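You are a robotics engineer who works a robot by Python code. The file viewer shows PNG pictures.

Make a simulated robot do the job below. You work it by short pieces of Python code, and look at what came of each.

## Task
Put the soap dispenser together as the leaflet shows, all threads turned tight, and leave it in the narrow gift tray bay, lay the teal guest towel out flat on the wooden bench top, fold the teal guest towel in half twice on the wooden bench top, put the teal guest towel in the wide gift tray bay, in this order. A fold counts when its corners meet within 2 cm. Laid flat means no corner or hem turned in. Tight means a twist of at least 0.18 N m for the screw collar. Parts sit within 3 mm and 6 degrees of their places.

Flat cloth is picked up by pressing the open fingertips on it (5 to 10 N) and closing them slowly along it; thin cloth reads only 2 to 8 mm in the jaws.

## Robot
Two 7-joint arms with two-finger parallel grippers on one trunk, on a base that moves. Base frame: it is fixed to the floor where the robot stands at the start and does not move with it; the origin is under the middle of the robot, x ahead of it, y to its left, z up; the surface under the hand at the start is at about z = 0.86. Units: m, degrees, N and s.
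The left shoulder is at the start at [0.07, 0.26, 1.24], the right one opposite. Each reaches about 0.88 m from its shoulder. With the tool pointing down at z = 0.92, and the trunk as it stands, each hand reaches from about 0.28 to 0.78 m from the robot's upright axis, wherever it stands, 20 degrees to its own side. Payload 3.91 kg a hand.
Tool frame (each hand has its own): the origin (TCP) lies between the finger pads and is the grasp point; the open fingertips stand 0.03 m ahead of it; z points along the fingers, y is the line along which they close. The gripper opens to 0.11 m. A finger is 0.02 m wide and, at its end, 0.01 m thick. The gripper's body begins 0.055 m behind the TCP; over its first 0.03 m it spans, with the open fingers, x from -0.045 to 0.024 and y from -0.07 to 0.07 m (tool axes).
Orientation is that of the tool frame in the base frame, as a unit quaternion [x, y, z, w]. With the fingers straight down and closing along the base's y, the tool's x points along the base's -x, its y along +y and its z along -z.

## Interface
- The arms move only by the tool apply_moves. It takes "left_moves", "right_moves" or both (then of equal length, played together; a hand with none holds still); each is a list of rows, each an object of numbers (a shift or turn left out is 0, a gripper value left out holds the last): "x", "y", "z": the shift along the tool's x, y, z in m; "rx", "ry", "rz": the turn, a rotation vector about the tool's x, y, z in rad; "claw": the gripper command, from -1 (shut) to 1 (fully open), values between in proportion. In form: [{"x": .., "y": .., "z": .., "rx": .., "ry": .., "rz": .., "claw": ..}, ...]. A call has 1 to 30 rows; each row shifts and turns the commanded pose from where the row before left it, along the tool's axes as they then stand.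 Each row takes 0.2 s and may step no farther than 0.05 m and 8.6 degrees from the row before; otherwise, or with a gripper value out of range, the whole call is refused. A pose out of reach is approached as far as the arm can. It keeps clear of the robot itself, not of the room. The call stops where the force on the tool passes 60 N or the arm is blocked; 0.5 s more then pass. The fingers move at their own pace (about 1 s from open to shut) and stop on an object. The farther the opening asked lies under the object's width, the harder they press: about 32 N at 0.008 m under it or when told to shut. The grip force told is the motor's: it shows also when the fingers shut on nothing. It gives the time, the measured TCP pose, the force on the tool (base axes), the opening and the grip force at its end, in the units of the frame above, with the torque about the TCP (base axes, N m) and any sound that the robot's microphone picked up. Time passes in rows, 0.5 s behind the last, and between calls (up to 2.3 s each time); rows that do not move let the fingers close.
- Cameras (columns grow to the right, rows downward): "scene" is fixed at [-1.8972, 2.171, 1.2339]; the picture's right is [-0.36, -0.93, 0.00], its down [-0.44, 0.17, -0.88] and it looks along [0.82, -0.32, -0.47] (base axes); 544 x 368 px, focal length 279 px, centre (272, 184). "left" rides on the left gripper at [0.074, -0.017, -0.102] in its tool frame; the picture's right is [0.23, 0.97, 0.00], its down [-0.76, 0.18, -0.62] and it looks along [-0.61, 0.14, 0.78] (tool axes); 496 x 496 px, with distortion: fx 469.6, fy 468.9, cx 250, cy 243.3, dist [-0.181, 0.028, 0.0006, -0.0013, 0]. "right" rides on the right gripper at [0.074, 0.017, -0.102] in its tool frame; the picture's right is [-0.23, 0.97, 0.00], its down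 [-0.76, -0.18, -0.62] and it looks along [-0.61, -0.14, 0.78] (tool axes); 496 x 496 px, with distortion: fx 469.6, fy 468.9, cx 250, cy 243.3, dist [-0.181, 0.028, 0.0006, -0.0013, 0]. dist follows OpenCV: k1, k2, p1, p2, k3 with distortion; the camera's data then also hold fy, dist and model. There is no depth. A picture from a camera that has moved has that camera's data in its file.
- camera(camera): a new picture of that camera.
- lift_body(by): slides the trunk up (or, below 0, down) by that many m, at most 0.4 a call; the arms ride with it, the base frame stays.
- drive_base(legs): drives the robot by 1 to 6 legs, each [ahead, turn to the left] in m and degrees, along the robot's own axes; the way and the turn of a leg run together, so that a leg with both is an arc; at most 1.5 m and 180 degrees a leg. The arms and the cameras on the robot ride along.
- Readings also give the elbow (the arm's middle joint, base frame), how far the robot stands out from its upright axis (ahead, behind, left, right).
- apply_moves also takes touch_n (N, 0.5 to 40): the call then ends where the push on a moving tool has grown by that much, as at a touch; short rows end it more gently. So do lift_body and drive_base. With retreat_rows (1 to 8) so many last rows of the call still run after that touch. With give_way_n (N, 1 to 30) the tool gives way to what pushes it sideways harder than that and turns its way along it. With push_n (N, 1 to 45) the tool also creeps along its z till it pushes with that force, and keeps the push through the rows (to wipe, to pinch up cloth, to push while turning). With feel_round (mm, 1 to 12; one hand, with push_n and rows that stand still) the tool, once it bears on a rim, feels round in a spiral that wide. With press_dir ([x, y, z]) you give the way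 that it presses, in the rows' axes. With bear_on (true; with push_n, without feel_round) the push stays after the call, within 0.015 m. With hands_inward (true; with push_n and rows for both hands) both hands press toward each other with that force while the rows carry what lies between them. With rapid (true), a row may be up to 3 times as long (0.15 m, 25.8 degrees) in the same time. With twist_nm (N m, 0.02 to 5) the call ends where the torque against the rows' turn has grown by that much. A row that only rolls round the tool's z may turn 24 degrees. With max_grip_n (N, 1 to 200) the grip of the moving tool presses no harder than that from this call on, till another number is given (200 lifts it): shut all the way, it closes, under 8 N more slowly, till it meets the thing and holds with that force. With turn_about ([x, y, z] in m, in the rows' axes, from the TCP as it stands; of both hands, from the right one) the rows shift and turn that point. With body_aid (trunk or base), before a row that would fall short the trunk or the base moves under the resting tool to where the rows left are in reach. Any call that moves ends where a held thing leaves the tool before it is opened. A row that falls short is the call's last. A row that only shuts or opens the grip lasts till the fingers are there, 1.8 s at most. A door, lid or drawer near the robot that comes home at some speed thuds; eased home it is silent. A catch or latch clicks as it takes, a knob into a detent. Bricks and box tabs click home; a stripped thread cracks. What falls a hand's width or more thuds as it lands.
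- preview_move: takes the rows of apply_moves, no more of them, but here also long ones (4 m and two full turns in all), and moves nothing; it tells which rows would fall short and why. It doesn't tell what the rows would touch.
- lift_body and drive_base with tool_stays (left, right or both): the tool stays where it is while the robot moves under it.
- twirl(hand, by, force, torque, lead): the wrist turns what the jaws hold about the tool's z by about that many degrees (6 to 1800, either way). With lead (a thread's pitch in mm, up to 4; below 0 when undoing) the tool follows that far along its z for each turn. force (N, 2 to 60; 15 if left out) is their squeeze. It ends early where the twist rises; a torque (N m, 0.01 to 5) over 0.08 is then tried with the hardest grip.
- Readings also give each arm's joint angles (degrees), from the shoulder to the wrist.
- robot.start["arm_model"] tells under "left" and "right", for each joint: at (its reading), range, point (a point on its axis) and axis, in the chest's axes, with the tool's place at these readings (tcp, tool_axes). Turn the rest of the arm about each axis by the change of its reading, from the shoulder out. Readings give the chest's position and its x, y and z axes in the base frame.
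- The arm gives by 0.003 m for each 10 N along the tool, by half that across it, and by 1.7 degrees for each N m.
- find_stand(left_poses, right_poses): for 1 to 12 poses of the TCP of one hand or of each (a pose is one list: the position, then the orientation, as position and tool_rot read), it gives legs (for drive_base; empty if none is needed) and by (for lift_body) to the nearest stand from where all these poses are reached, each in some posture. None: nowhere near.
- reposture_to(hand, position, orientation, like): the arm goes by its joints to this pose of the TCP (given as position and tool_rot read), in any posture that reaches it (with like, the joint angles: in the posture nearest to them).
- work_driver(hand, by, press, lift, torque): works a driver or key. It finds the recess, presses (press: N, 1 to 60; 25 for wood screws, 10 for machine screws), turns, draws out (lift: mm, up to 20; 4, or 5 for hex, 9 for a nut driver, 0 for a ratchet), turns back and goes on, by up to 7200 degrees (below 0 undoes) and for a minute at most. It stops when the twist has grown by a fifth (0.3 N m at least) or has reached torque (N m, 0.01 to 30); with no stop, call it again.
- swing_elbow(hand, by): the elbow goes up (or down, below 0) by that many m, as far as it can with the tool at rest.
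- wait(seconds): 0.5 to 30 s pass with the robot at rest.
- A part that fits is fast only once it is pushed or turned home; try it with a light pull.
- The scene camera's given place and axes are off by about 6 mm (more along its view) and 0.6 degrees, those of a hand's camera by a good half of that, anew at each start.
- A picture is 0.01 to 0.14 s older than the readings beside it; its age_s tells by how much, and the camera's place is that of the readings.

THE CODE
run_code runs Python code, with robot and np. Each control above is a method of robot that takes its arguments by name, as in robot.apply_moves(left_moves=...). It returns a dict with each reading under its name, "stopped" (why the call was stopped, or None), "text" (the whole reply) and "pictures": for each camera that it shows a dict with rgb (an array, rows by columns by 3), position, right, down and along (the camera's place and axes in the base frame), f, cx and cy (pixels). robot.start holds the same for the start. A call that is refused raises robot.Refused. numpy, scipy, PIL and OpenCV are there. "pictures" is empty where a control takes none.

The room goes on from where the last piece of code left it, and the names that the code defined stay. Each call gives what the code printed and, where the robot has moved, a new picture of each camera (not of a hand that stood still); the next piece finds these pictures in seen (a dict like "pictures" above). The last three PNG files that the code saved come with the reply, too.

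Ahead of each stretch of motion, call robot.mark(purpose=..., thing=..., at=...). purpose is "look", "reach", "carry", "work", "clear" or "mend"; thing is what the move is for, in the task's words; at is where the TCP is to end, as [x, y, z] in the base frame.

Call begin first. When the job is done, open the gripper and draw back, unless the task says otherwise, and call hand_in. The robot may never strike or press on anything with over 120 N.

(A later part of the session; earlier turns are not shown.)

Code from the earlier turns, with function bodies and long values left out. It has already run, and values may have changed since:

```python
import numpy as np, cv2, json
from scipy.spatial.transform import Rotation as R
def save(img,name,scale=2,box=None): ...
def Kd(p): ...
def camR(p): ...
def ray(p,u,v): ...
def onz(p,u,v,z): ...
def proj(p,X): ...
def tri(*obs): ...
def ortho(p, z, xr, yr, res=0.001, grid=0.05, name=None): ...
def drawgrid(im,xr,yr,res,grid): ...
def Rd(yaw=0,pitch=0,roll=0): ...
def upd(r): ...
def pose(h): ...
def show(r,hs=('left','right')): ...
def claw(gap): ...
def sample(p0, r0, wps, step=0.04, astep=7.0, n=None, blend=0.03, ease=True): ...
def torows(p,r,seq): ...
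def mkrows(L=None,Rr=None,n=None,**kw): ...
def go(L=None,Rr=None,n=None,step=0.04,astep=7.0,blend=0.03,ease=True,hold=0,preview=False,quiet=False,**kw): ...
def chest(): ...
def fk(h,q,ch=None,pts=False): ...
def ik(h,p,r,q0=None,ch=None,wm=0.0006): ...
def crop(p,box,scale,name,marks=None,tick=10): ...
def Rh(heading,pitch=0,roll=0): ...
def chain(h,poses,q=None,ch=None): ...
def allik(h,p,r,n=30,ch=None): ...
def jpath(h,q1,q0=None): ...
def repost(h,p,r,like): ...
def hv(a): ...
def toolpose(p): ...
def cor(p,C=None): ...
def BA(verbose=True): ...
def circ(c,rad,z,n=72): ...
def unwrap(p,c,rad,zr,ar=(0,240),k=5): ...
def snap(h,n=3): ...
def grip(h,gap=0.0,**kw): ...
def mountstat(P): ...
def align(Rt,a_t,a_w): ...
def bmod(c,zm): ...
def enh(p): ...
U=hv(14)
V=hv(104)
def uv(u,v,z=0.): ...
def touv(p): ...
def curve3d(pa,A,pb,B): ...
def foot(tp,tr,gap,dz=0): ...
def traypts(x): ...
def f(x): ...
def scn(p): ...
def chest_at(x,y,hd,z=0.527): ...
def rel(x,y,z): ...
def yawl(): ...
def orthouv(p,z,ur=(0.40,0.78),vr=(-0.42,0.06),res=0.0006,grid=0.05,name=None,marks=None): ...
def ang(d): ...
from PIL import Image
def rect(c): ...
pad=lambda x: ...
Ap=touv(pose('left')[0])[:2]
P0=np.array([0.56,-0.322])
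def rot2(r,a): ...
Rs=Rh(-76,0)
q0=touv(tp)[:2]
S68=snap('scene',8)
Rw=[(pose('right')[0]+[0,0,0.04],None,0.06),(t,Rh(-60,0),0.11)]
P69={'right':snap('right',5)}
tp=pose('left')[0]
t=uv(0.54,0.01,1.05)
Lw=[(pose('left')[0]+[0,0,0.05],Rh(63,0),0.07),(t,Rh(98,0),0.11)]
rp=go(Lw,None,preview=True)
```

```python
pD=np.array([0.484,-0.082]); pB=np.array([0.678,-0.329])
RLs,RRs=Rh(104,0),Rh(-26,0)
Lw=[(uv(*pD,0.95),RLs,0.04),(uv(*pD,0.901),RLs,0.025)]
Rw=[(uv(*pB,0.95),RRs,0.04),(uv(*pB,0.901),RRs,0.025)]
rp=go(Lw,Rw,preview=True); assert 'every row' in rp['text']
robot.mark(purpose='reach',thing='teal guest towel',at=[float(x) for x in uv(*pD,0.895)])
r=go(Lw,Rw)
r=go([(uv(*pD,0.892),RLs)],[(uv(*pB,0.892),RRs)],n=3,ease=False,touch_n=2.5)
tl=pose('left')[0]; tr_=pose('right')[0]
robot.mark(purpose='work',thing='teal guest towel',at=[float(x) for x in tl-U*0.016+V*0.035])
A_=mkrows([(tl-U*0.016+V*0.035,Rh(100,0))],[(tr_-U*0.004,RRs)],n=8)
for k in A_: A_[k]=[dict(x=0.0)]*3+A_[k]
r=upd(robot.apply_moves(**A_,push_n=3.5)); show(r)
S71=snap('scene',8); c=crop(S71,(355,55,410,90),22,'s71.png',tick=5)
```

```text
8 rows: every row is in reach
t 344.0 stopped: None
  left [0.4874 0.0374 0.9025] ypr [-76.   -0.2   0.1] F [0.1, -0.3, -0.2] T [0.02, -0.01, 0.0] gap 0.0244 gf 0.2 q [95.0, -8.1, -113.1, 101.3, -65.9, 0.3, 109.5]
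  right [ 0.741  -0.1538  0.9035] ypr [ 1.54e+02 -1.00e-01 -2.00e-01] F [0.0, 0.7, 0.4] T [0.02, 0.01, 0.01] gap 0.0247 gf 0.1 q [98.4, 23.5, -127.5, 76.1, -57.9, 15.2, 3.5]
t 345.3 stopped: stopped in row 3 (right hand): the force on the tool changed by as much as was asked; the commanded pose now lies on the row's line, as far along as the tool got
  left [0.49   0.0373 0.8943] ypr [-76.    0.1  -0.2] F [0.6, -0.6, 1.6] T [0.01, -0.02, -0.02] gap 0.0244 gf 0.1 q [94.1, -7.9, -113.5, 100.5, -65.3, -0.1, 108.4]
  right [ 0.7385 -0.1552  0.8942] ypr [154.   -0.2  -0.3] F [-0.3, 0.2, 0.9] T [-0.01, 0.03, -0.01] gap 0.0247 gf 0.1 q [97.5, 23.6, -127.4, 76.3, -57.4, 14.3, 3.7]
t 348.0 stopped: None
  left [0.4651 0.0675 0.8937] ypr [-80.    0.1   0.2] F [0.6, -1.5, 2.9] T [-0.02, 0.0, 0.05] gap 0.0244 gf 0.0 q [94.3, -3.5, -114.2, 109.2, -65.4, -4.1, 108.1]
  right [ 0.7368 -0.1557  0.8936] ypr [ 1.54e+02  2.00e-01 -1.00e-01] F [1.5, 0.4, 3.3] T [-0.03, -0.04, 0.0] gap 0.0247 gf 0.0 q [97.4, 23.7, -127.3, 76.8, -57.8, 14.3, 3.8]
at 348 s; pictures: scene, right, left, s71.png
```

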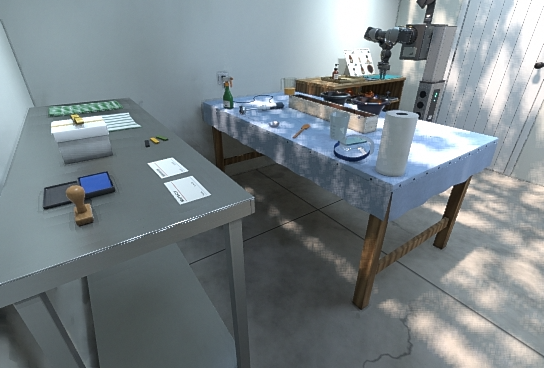

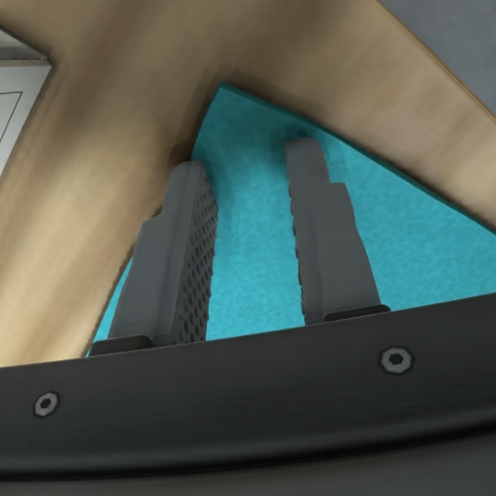

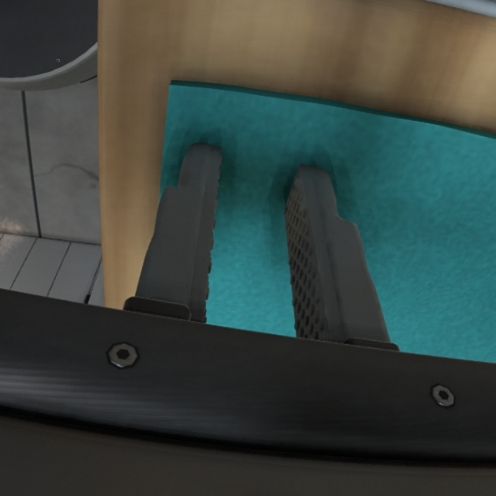

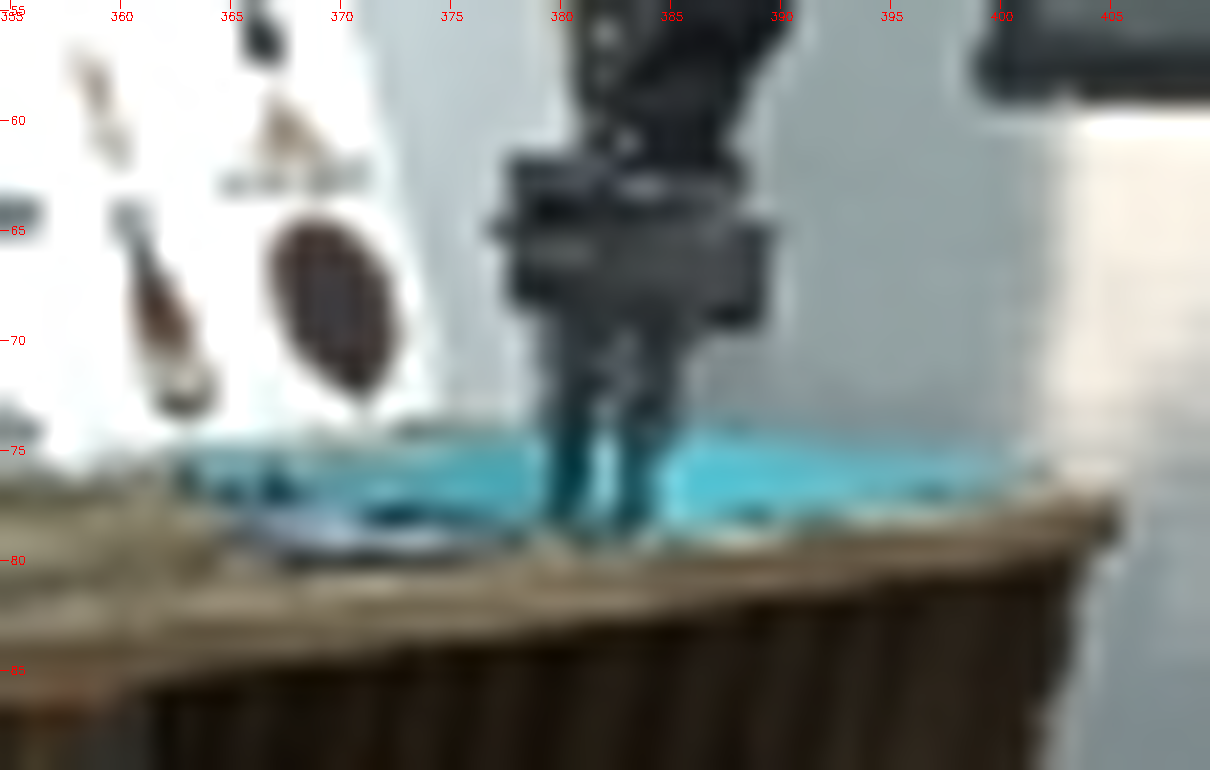

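```python
tL,tR=uv(0.68,0.0,1.08),uv(0.70,-0.37,1.08)
Lw=[(pose('left')[0]+[0,0,0.05],None,0.06),(tL,Rh(62,0),0.11)]
Rw=[(pose('right')[0]+[0,0,0.05],None,0.06),(tR,Rh(-30,0),0.11)]
rp=go(Lw,Rw,preview=True); assert 'every row' in rp['text']
robot.mark(purpose='clear',thing='teal guest towel',at=[float(x) for x in tL])
r=go(Lw,Rw,hold=3)
P72={h:snap(h,5) for h in ('left','right')}
Image.fromarray(np.hstack([P72[h]['rgb'][:380] for h in ['left','right']])).resize((1984,760),Image.LANCZOS).save('p72.png')
a=orthouv(cor(P72['left']),0.865,ur=(0.38,0.76),res=0.0005); b=orthouv(cor(P72['right']),0.865,ur=(0.38,0.76),res=0.0005)
Image.fromarray(np.hstack([a,b])).save('o72.png')
S72=snap('scene',8); c=crop(S72,(355,55,410,90),22,'s72.png',tick=5)
```

```text
9 rows: every row is in reach
t 350.6 stopped: None
  left [0.6582 0.162  1.0779] ypr [-117.7   -0.3    0.2] F [0.0, 0.2, -1.3] T [-0.02, 0.01, 0.02] gap 0.1096 gf 0.0 q [114.7, -1.9, -121.4, 70.2, -67.7, 33.7, 31.2]
  right [ 0.7663 -0.1898  1.0795] ypr [1.5e+02 1.0e-01 4.0e-01] F [-0.9, 0.5, 0.1] T [-0.05, 0.03, 0.01] gap 0.1099 gf 0.1 q [113.9, 25.4, -122.7, 70.5, -77.0, 27.4, -4.9]
at 351 s; pictures: scene, right, left, p72.png, o72.png, s72.png
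```

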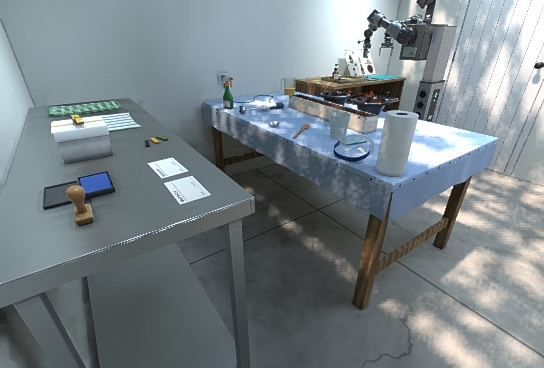

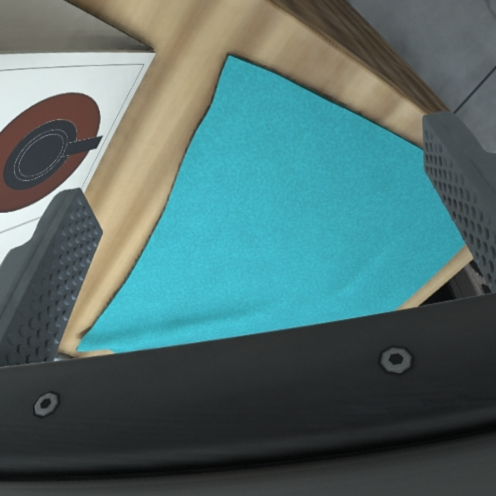

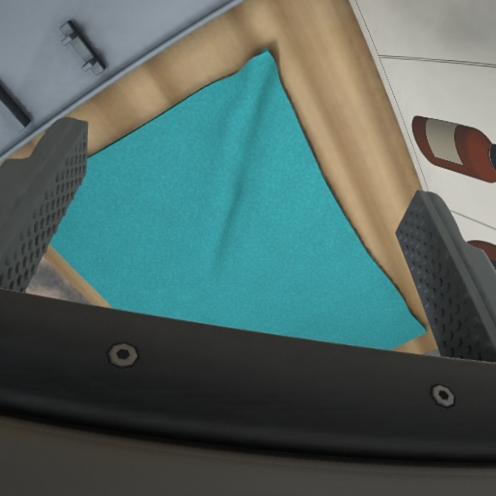

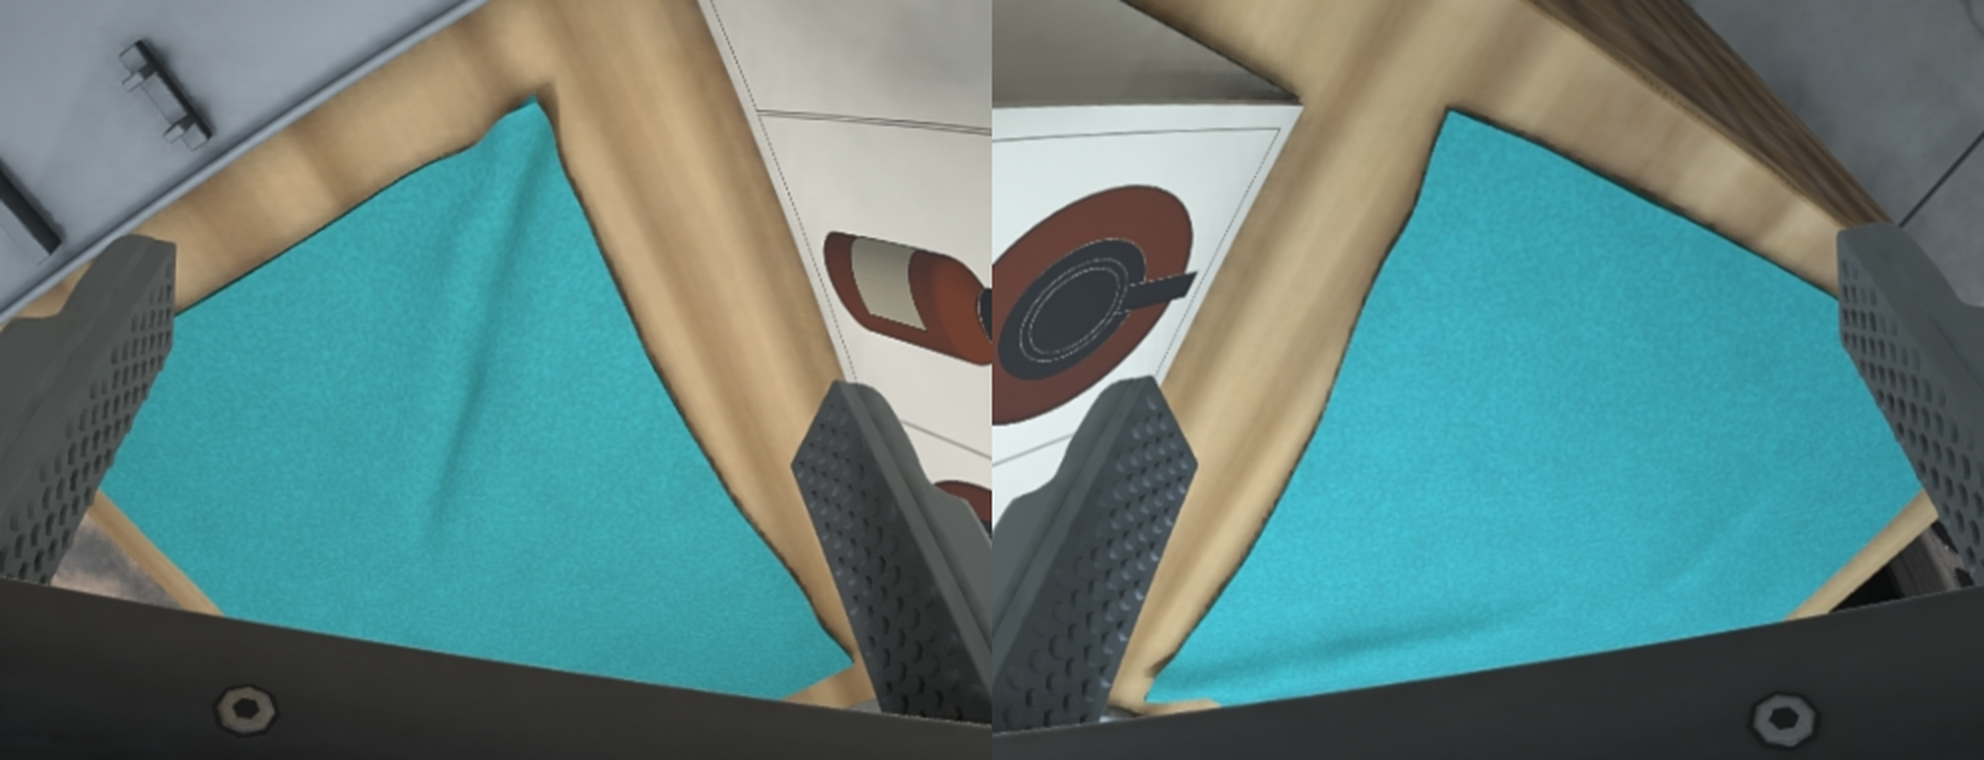

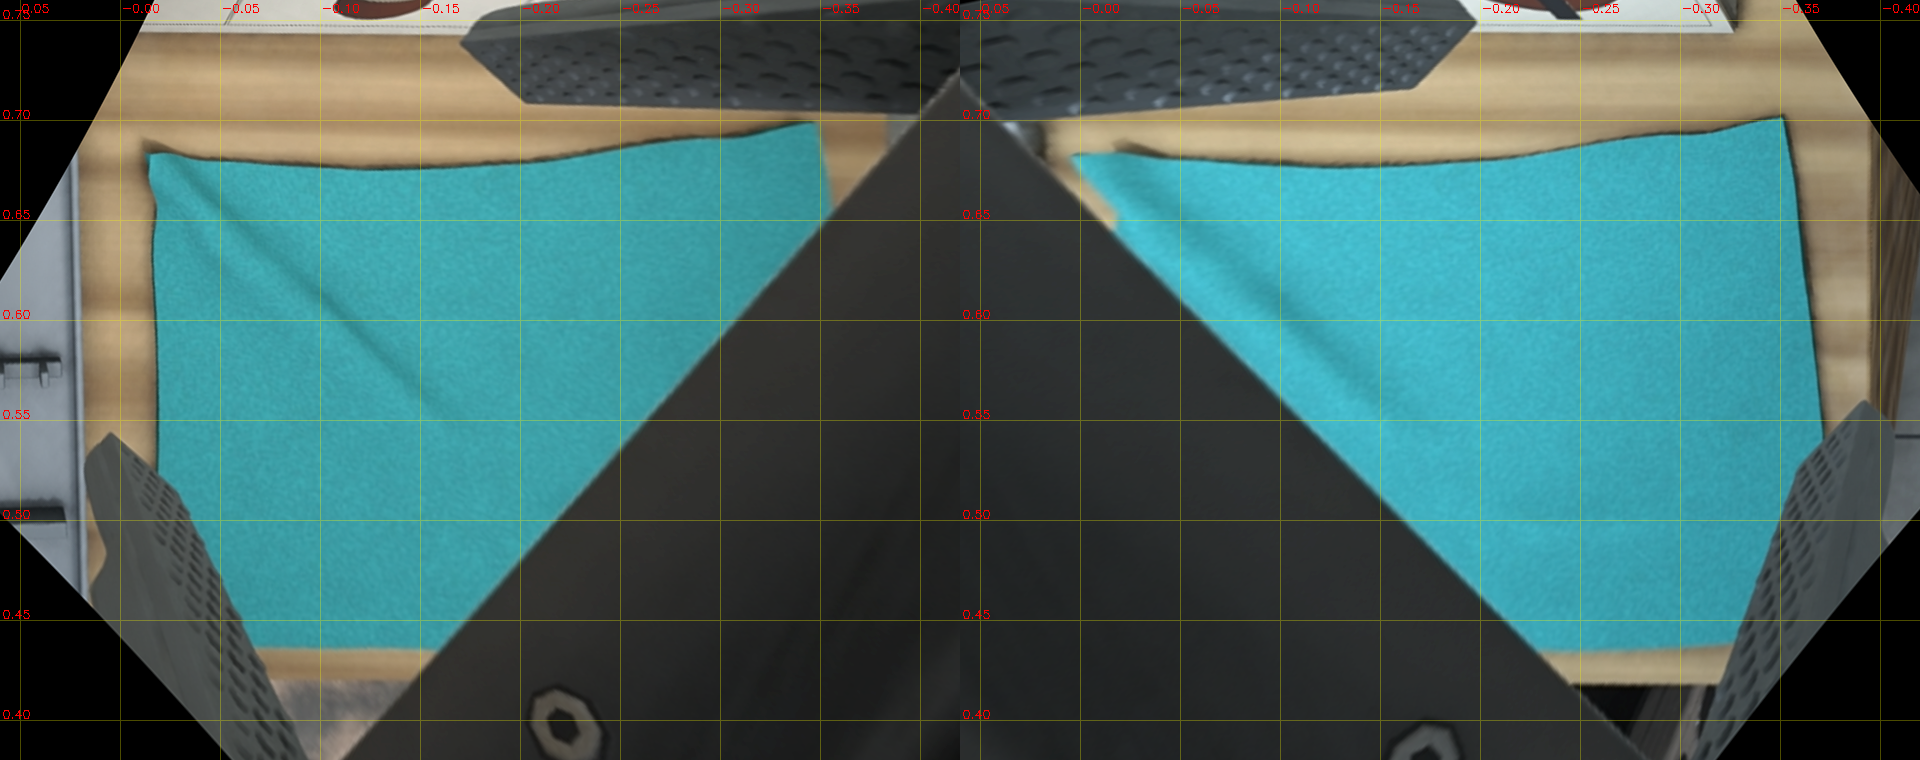

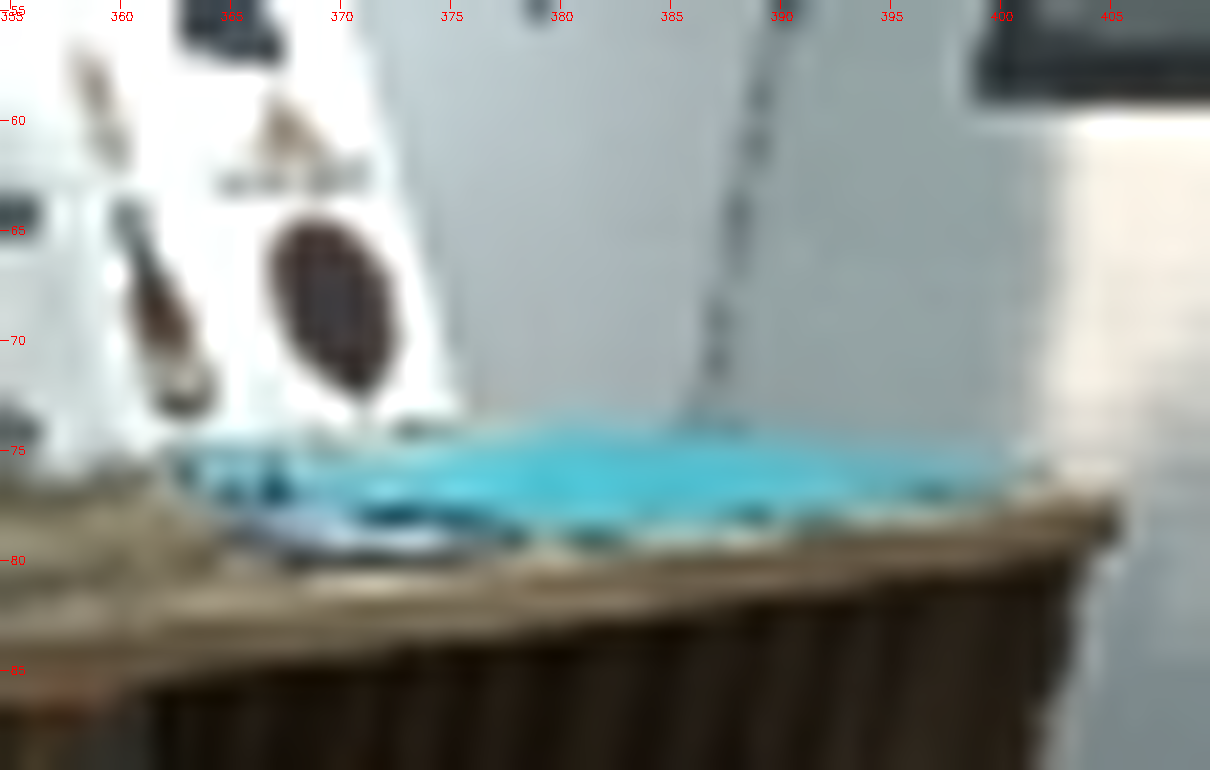

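```python
a=crop(P72['left'],(225,25,315,115),9,None); b=crop(P72['right'],(55,290,145,380),9,None)
Image.fromarray(np.hstack([a,b])).save('a72.png')
pl,pr=cor(P72['left']),cor(P72['right'])
X,e=tri((pl,268,50),(pr,77,351)); print('A',touv(X),e)
X,e=tri((pl,427,331),(pr,228.5,55)); print('B',touv(X),e)
print(touv(onz(pr,228.5,55,0.865)))
a=crop(P72['left'],(0,100,160,320),5,None); b=crop(P72['right'],(336,100,496,320),5,None)
Image.fromarray(np.hstack([a,b])).save('b72.png')
```

```text
A [ 0.6838 -0.0117  0.8771] [0.0007, 0.0007]
B [ 0.7004 -0.3503  0.8626] [0.0007, 0.0007]
[ 0.7013 -0.3509  0.865 ]
at 351 s; pictures: a72.png, b72.png
```

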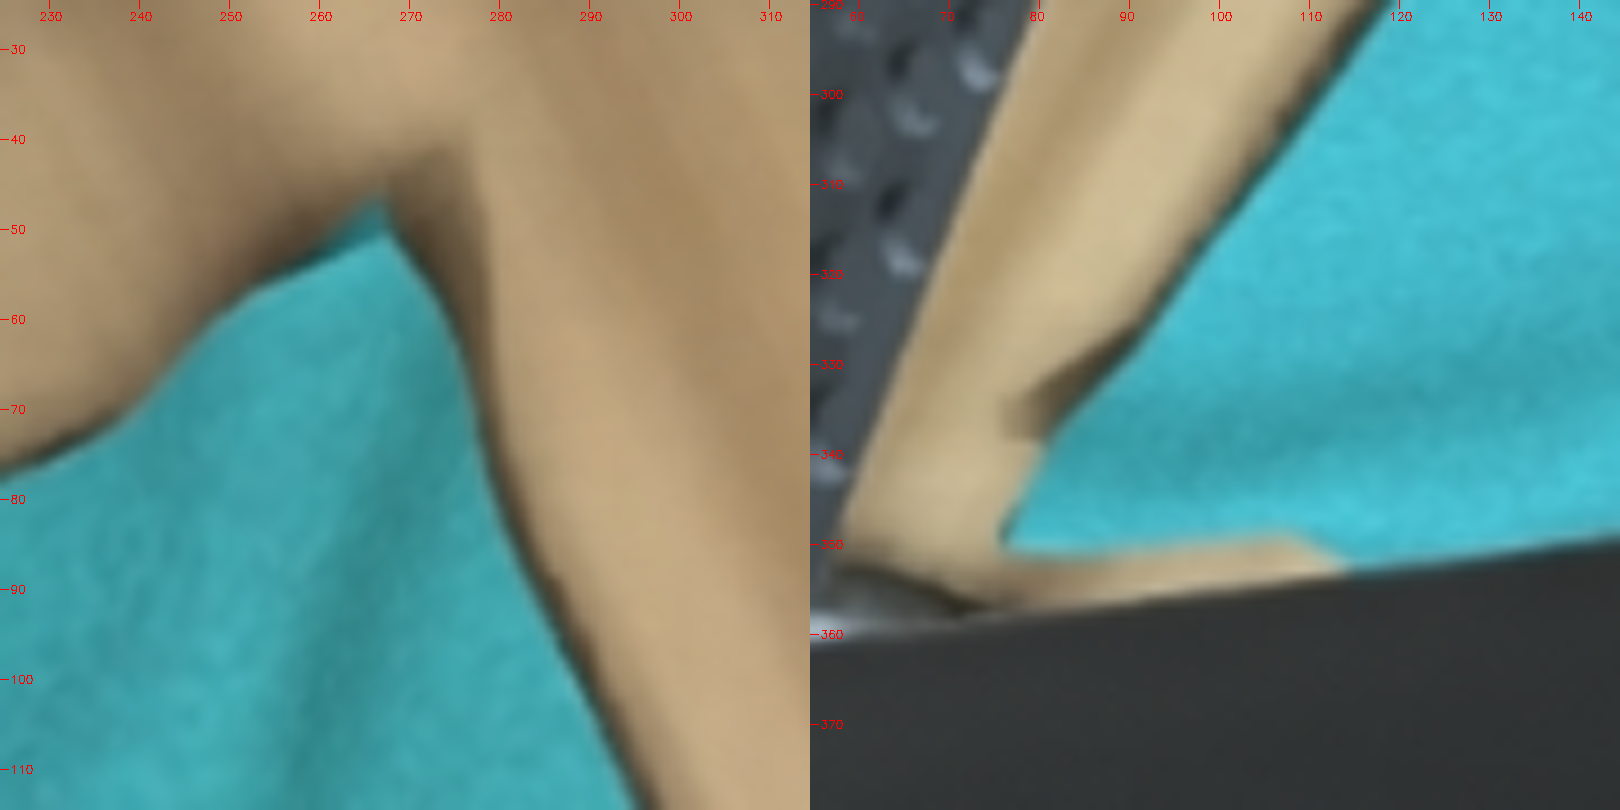

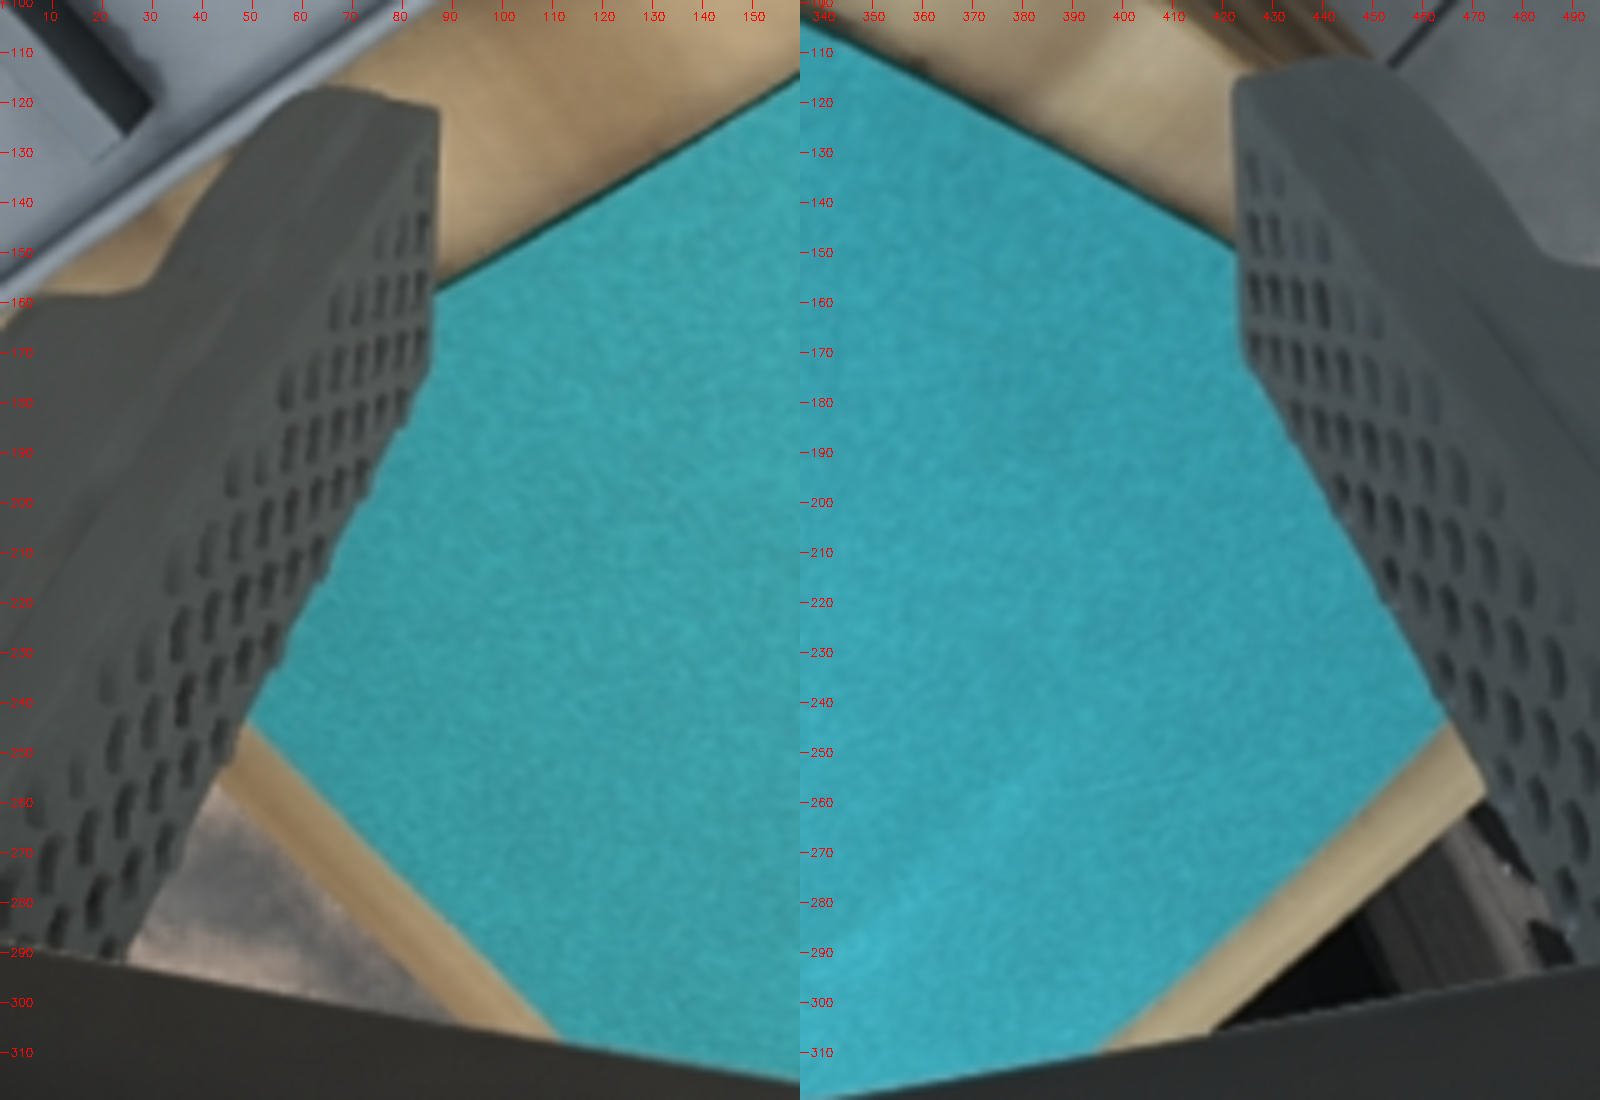

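```python
tA=uv(0.6838,-0.0117,0.861); tB=uv(0.7010,-0.3507,0.861)
hA,hB=61.0,-22.0
RA,RB=Rh(hA,0),Rh(hB,0)
gA=tA-0.020*np.r_[hv(hA)[:2],0]; gB=tB-0.020*np.r_[hv(hB)[:2],0]
print(touv(gA),touv(gB))
Lw=[(gA+[0,0,0.11],RA,0.06),(gA+[0,0,0.057],RA,0.044)]
Rw=[(gB+[0,0,0.11],RB,0.06),(gB+[0,0,0.057],RB,0.042)]
rp=go(Lw,Rw,preview=True); assert 'every row' in rp['text']
robot.mark(purpose='reach',thing='teal guest towel',at=[float(x) for x in gA+[0,0,0.029]])
r=go(Lw,Rw)
P73={h:snap(h,4) for h in ['left','right']}
ims=[]
for h,gp in (('left',0.044),('right',0.042)):
    p=cor(P73[h]); tp,tr=pose(h)
    m=proj(p,foot(tp,tr,gp,tp[2]-0.894))
    ims.append(crop(p,(80,40,420,340),2.8,None,marks=m,tick=20))
Image.fromarray(np.hstack(ims)).save('p73.png')
```

```text
[ 0.6702 -0.0263  0.861 ] [ 0.6848 -0.3389  0.861 ]
6 rows: every row is in reach
t 352.3 stopped: None
  left [0.6566 0.1413 0.9181] ypr [-119.1    0.2   -0.3] F [-1.1, 0.2, -0.4] T [-0.01, -0.05, 0.01] gap 0.0436 gf 0.0 q [97.9, -5.8, -125.6, 65.4, -59.1, 22.1, 32.6]
  right [ 0.7481 -0.1631  0.9142] ypr [ 1.579e+02 -1.000e-01 -2.000e-01] F [0.5, 0.3, 0.5] T [0.01, -0.02, 0.02] gap 0.0418 gf 0.1 q [97.4, 25.3, -122.6, 74.5, -62.7, 14.0, -4.2]
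at 352 s; pictures: scene, right, left, p73.png
```

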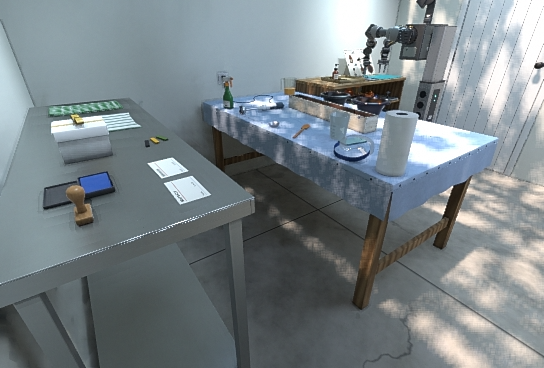

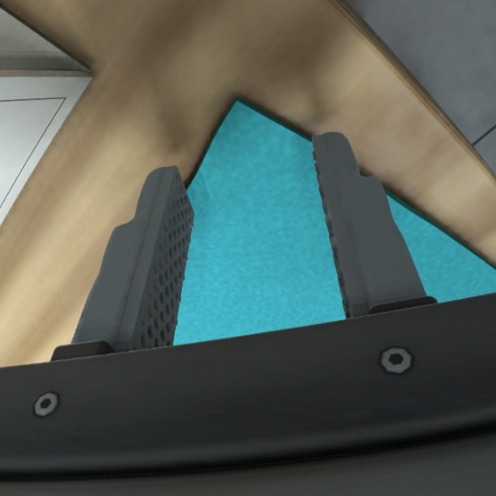

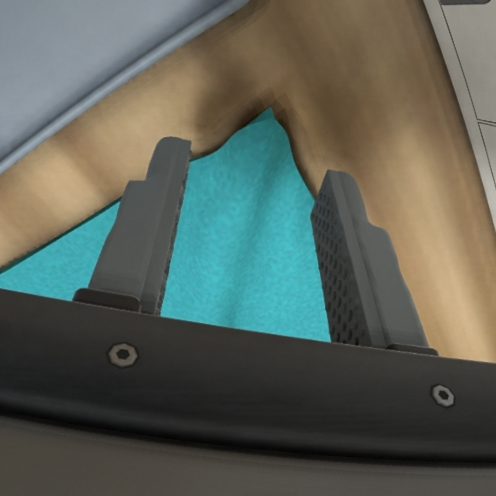

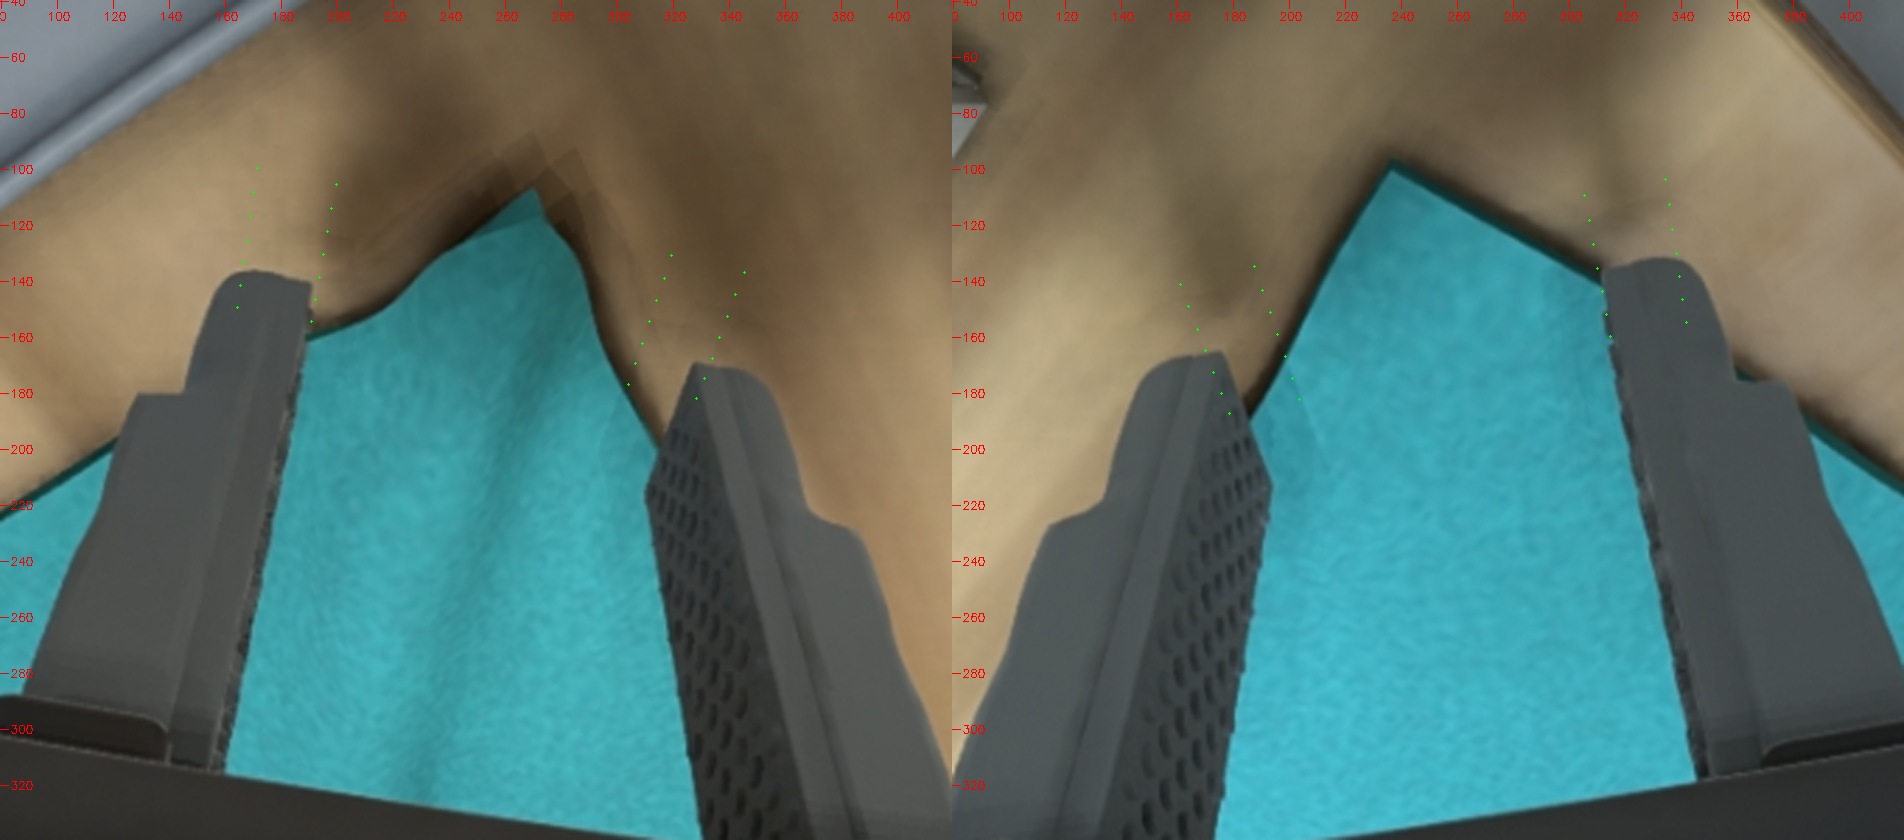

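```python
def Rv(a): return R.from_rotvec(-V*np.radians(a))   # far edge goes up and over towards the robot
print(Rv(80).apply(U), U)
GZ=np.array([0,0,0.026])
def foldwps(g0,R0_,ue,ve,ze,amax):
    u0,v0,z0=g0
    W=[]
    for f,fu,z,fa in ((0.12,0.10,0.900,0.2),(0.3,0.30,0.945,0.5),(0.5,0.55,0.966,0.8),(0.75,0.78,0.940,0.97),(1,1,ze,1)):
        Rk=Rv(amax*fa)*R0_
        G=uv(u0+(ue-u0)*fu,v0+(ve-v0)*f,z)
        W.append((G-Rk.apply(GZ),Rk))
    return W
for amax in (80,70):
    Lw=foldwps((0.668,-0.031,0.866),RA,0.472,-0.0475,0.893,amax); Rw=foldwps((0.684,-0.335,0.866),RB,0.479,-0.3515,0.893,amax)
    rp=go(Lw,Rw,step=0.02,astep=6,blend=0.02,preview=True)
    print([np.round(touv(w[0]),3) for w in Lw])
```

```text
[0.16849008 0.0420093  0.98480775] [0.97029573 0.2419219  0.        ]
18 rows: left hand would fall short: row 10, 11, 12, 13, 14, 15, 16, 17, 18 (row 10: joint 2, 5 at its end (1 is at the shoulder); short by 0.013 m and 5.0 degrees; another posture of the arm reaches the last pose; with body_aid the robot looks for a place from which the rows are in reach)
right hand would fall short: row 14, 15, 16, 17, 18 (row 14: the arm would meet the robot's body; short by 0.018 m and 5.0 degrees; another posture of the arm reaches the last pose; with body_aid the robot looks for a place from which the rows are in reach)
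[array([ 0.641, -0.033,  0.925]), array([ 0.592, -0.036,  0.965]), array([ 0.537, -0.039,  0.977]), array([ 0.49 , -0.043,  0.946]), array([ 0.446, -0.048,  0.898])]
17 rows: left hand would fall short: row 10, 11, 12, 13, 14, 15, 16, 17 (row 10: joint 2, 5 at its end (1 is at the shoulder); short by 0.015 m and 5.0 degrees; the last pose is in reach with the trunk moved by 0.05 m; with body_aid the robot looks for a place from which the rows are in reach)
right hand would fall short: row 15, 16, 17 (row 15: the arm would meet the robot's body; short by 0.011 m and 1.0 degrees; another posture of the arm reaches the last pose; with body_aid the robot looks for a place from which the rows are in reach)
[array([ 0.642, -0.033,  0.925]), array([ 0.594, -0.036,  0.966]), array([ 0.539, -0.039,  0.98 ]), array([ 0.491, -0.043,  0.95 ]), array([ 0.448, -0.048,  0.902])]
at 352 s; pictures: scene
```

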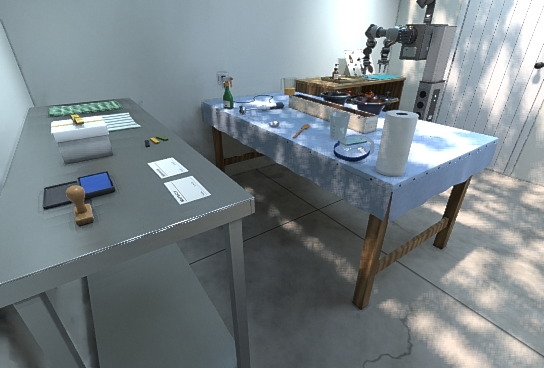

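```python
print([ (j['range']) for j in robot.start['arm_model']['left']['joints']] if 'joints' in robot.start['arm_model']['left'] else robot.start['arm_model']['left'].keys())
def foldwps2(g0,R0_,ue,ve,ze,Rend):
    u0,v0,z0=g0; W=[]; rv=(Rend*R0_.inv()).as_rotvec()
    for f,fu,z,fa in ((0.12,0.10,0.900,0.15),(0.3,0.30,0.945,0.4),(0.5,0.55,0.966,0.65),(0.75,0.78,0.940,0.87),(1,1,ze,1)):
        Rk=R.from_rotvec(rv*fa)*R0_
        G=uv(u0+(ue-u0)*fu,v0+(ve-v0)*f,z)
        W.append((G-Rk.apply(GZ),Rk))
    return W
def pv(L=None,Rr=None,**kw):
    A=mkrows(L,Rr,**kw); return robot.preview_move(**A)['text']
Rz=lambda a:R.from_rotvec([0,0,np.radians(a)])
Rt=lambda a:R.from_rotvec([0,0,np.radians(a)])
for h,g0,R0_,ue,ve,s in (('L',(0.668,-0.031,0.866),RA,0.472,-0.0475,1),('R',(0.684,-0.335,0.866),RB,0.479,-0.3515,-1)):
    for a in (45,55,65,75):
        for yaw in (0,-20,-40):
            for roll in (0,):
                Re=Rz(s*yaw)*Rv(a)*R0_
                W=foldwps2(g0,R0_,ue,ve,0.893,Re)
                t=pv(W,None,step=0.02,astep=6,blend=0.02) if h=='L' else pv(None,W,step=0.02,astep=6,blend=0.02)
                print(h,a,yaw,round(np.degrees((Rv(180)*R0_*Re.inv()).magnitude())),t[:150])
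```

```text
dict_keys(['at', 'range', 'point', 'axis', 'slides', 'tcp', 'tool_axes'])
L 45 0 135 left hand would fall short: row 12, 13, 14, 15 (row 12: joint 2, 5 at its end (1 is at the shoulder); short by 0.014 m and 1.0 degrees; the last pose 
L 45 -20 136 left hand would fall short: row 13, 14, 15 (row 13: joint 2, 5 at its end (1 is at the shoulder); short by 0.006 m and 1.0 degrees; another posture of
L 45 -40 138 every row is in reach
L 55 0 125 left hand would fall short: row 10, 11, 12, 13, 14, 15 (row 10: joint 2, 5 at its end (1 is at the shoulder); short by 0.003 m and 1.0 degrees; the la
L 55 -20 126 left hand would fall short: row 11, 12, 13, 14, 15 (row 11: joint 2, 5 at its end (1 is at the shoulder); short by 0.006 m and 1.0 degrees; the last p
L 55 -40 129 left hand would fall short: row 13 (row 13: joint 2, 3 at its end (1 is at the shoulder); short by 0.006 m and 1.0 degrees; another posture of the arm
L 65 0 115 left hand would fall short: row 10, 11, 12, 13, 14, 15, 16 (row 10: joint 2, 5 at its end (1 is at the shoulder); short by 0.01 m and 2.0 degrees; the
L 65 -20 116 left hand would fall short: row 11, 12, 13, 14, 15, 16 (row 11: joint 2, 5 at its end (1 is at the shoulder); short by 0.014 m and 3.0 degrees; anothe
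L 65 -40 119 every row is in reach
L 75 0 105 left hand would fall short: row 9, 10, 11, 12, 13, 14, 15, 16 (row 9: joint 2, 5 at its end (1 is at the shoulder); short by 0.004 m and 1.0 degrees; 
L 75 -20 106 left hand would fall short: row 10, 11, 12, 13, 14, 15, 16 (row 10: joint 2, 5 at its end (1 is at the shoulder); short by 0.009 m and 3.0 degrees; an
L 75 -40 110 every row is in reach
R 45 0 135 right hand would fall short: row 11, 12, 13, 14, 15 (row 11: joint 3, 4 at its end (1 is at the shoulder); short by 0.005 m and 1.0 degrees; the last 
R 45 -20 136 every row is in reach
R 45 -40 138 every row is in reach
R 55 0 125 right hand would fall short: row 11, 12, 13, 14, 15 (row 11: joint 3, 4 at its end (1 is at the shoulder); short by 0.005 m and 1.0 degrees; the last 
R 55 -20 126 every row is in reach
R 55 -40 129 every row is in reach
R 65 0 115 right hand would fall short: row 11, 12, 13, 14, 15, 16 (row 11: joint 3, 4 at its end (1 is at the shoulder); short by 0.009 m and 2.0 degrees; anoth
R 65 -20 116 every row is in reach
R 65 -40 119 every row is in reach
R 75 0 105 right hand would fall short: row 11, 15, 16 (row 11: joint 3, 4 at its end (1 is at the shoulder); short by 0.015 m and 4.0 degrees; another posture o
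R 75 -20 106 every row is in reach
R 75 -40 110 every row is in reach
at 352 s; pictures: scene
```

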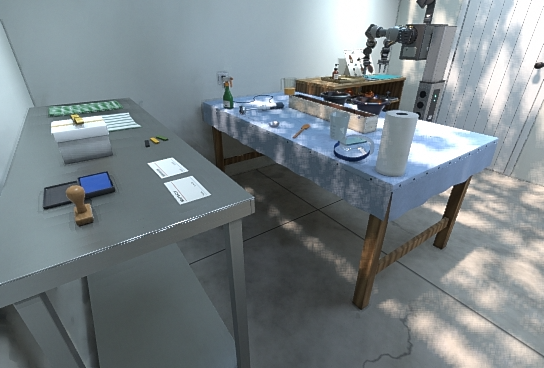

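```python
for p_ in (65,58):
    ReL,ReR=Rh(-31,p_),Rh(59,p_)
    Lw=foldwps2((0.668,-0.031,0.866),RA,0.474,-0.0595,0.893,ReL); Rw=foldwps2((0.684,-0.335,0.866),RB,0.481,-0.3395,0.893,ReR)
    print(p_,pv(Lw,Rw,step=0.02,astep=6,blend=0.02))
    E=lambda w:w[0]+w[1].apply([-0.010,0,0.029])
    print([round(float(np.linalg.norm(E(a)-E(b))),3) for a,b in zip(Lw,Rw)])
    for W in (Lw,Rw):
        P_,R_=W[-1]
        box=np.array([[x,y,z] for x in(-0.045,0.024) for y in(-0.07,0.07) for z in(-0.055,-0.085)])
        print(np.round([touv(q) for q in P_+R_.apply(box)],3)[:4])
```

```text
65 every row is in reach
[0.291, 0.292, 0.291, 0.288, 0.282]
[[ 0.458  0.055  0.886]
 [ 0.439  0.075  0.899]
 [ 0.359 -0.044  0.886]
 [ 0.34  -0.024  0.899]]
[[ 0.366 -0.355  0.886]
 [ 0.347 -0.375  0.899]
 [ 0.465 -0.454  0.886]
 [ 0.446 -0.474  0.899]]
58 left hand would fall short: row 18 (row 18: the arm can't take that pose from this posture; short by 0.017 m and 3.0 degrees; another posture of the arm reaches the last pose; with body_aid the robot looks for a place from which the rows are in reach)
[0.291, 0.292, 0.292, 0.289, 0.284]
[[ 0.458  0.055  0.898]
 [ 0.44   0.073  0.914]
 [ 0.359 -0.044  0.898]
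 [ 0.341 -0.026  0.914]]
[[ 0.366 -0.355  0.898]
 [ 0.348 -0.373  0.914]
 [ 0.465 -0.454  0.898]
 [ 0.447 -0.472  0.914]]
at 352 s; pictures: scene
```

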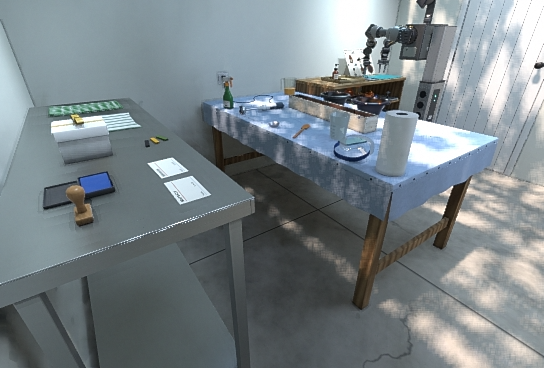

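```python
tl=pose('left')[0].copy(); tr_=pose('right')[0].copy()
tl[:2]-=hv(hA)[:2]*0.002; tl[2]=0.8895; tr_[2]=0.8915
robot.mark(purpose='reach',thing='teal guest towel',at=[float(x) for x in tl])
r=go([(tl,RA)],[(tr_,RB)],n=4,ease=False,touch_n=3)
robot.mark(purpose='work',thing='teal guest towel',at=[float(x) for x in tl])
def closerows(h,dw,g0,n=8):
    d=pose(h)[1].inv().apply(dw)/n
    return [dict(x=0.0)]*2+[dict(x=float(d[0]),y=float(d[1]),claw=claw(g)) for g in np.linspace(g0,0.0,n+1)[1:]]+[dict(x=0.0)]*4
r=upd(robot.apply_moves(left_moves=closerows('left',-V*0.004,0.044),right_moves=closerows('right',V*0.004,0.042),push_n=5.5)); show(r)
P74={h:snap(h,3) for h in ['left','right']}
a=crop(P74['left'],(120,80,420,380),3.2,None,tick=20); b=crop(P74['right'],(100,80,400,380),3.2,None,tick=20)
Image.fromarray(np.hstack([a,b])).save('p74.png')
```

```text
t 354.2 stopped: stopped in row 4 (left hand): the force on the tool changed by as much as was asked; the commanded pose now lies on the row's line, as far along as the tool got
  left [0.6586 0.1373 0.8935] ypr [-1.191e+02  5.000e-01 -1.000e-01] F [0.1, 0.4, 2.1] T [-0.02, -0.04, 0.01] gap 0.0436 gf 0.1 q [95.3, -6.8, -126.4, 63.1, -58.2, 21.1, 32.0]
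  right [ 0.7474 -0.1625  0.8962] ypr [ 1.582e+02 -0.000e+00  1.000e-01] F [-0.8, -0.1, 0.0] T [0.01, 0.03, 0.01] gap 0.0418 gf 0.0 q [96.5, 24.0, -125.4, 73.2, -60.0, 14.7, -4.1]
t 363.7 stopped: None
  left [0.656  0.1319 0.8931] ypr [-118.8    0.     0.3] F [0.4, 1.0, 6.2] T [-0.04, -0.01, -0.01] gap 0.007 gf 5.2 q [95.1, -7.1, -125.9, 63.1, -58.4, 20.2, 32.6]
  right [ 0.748  -0.1593  0.8938] ypr [157.9  -0.2  -0.3] F [-0.3, 0.1, 5.4] T [-0.01, 0.1, -0.01] gap 0.0057 gf 5.1 q [95.9, 23.8, -125.0, 72.7, -59.8, 14.4, -3.7]
at 364 s; pictures: scene, right, left, p74.png
```

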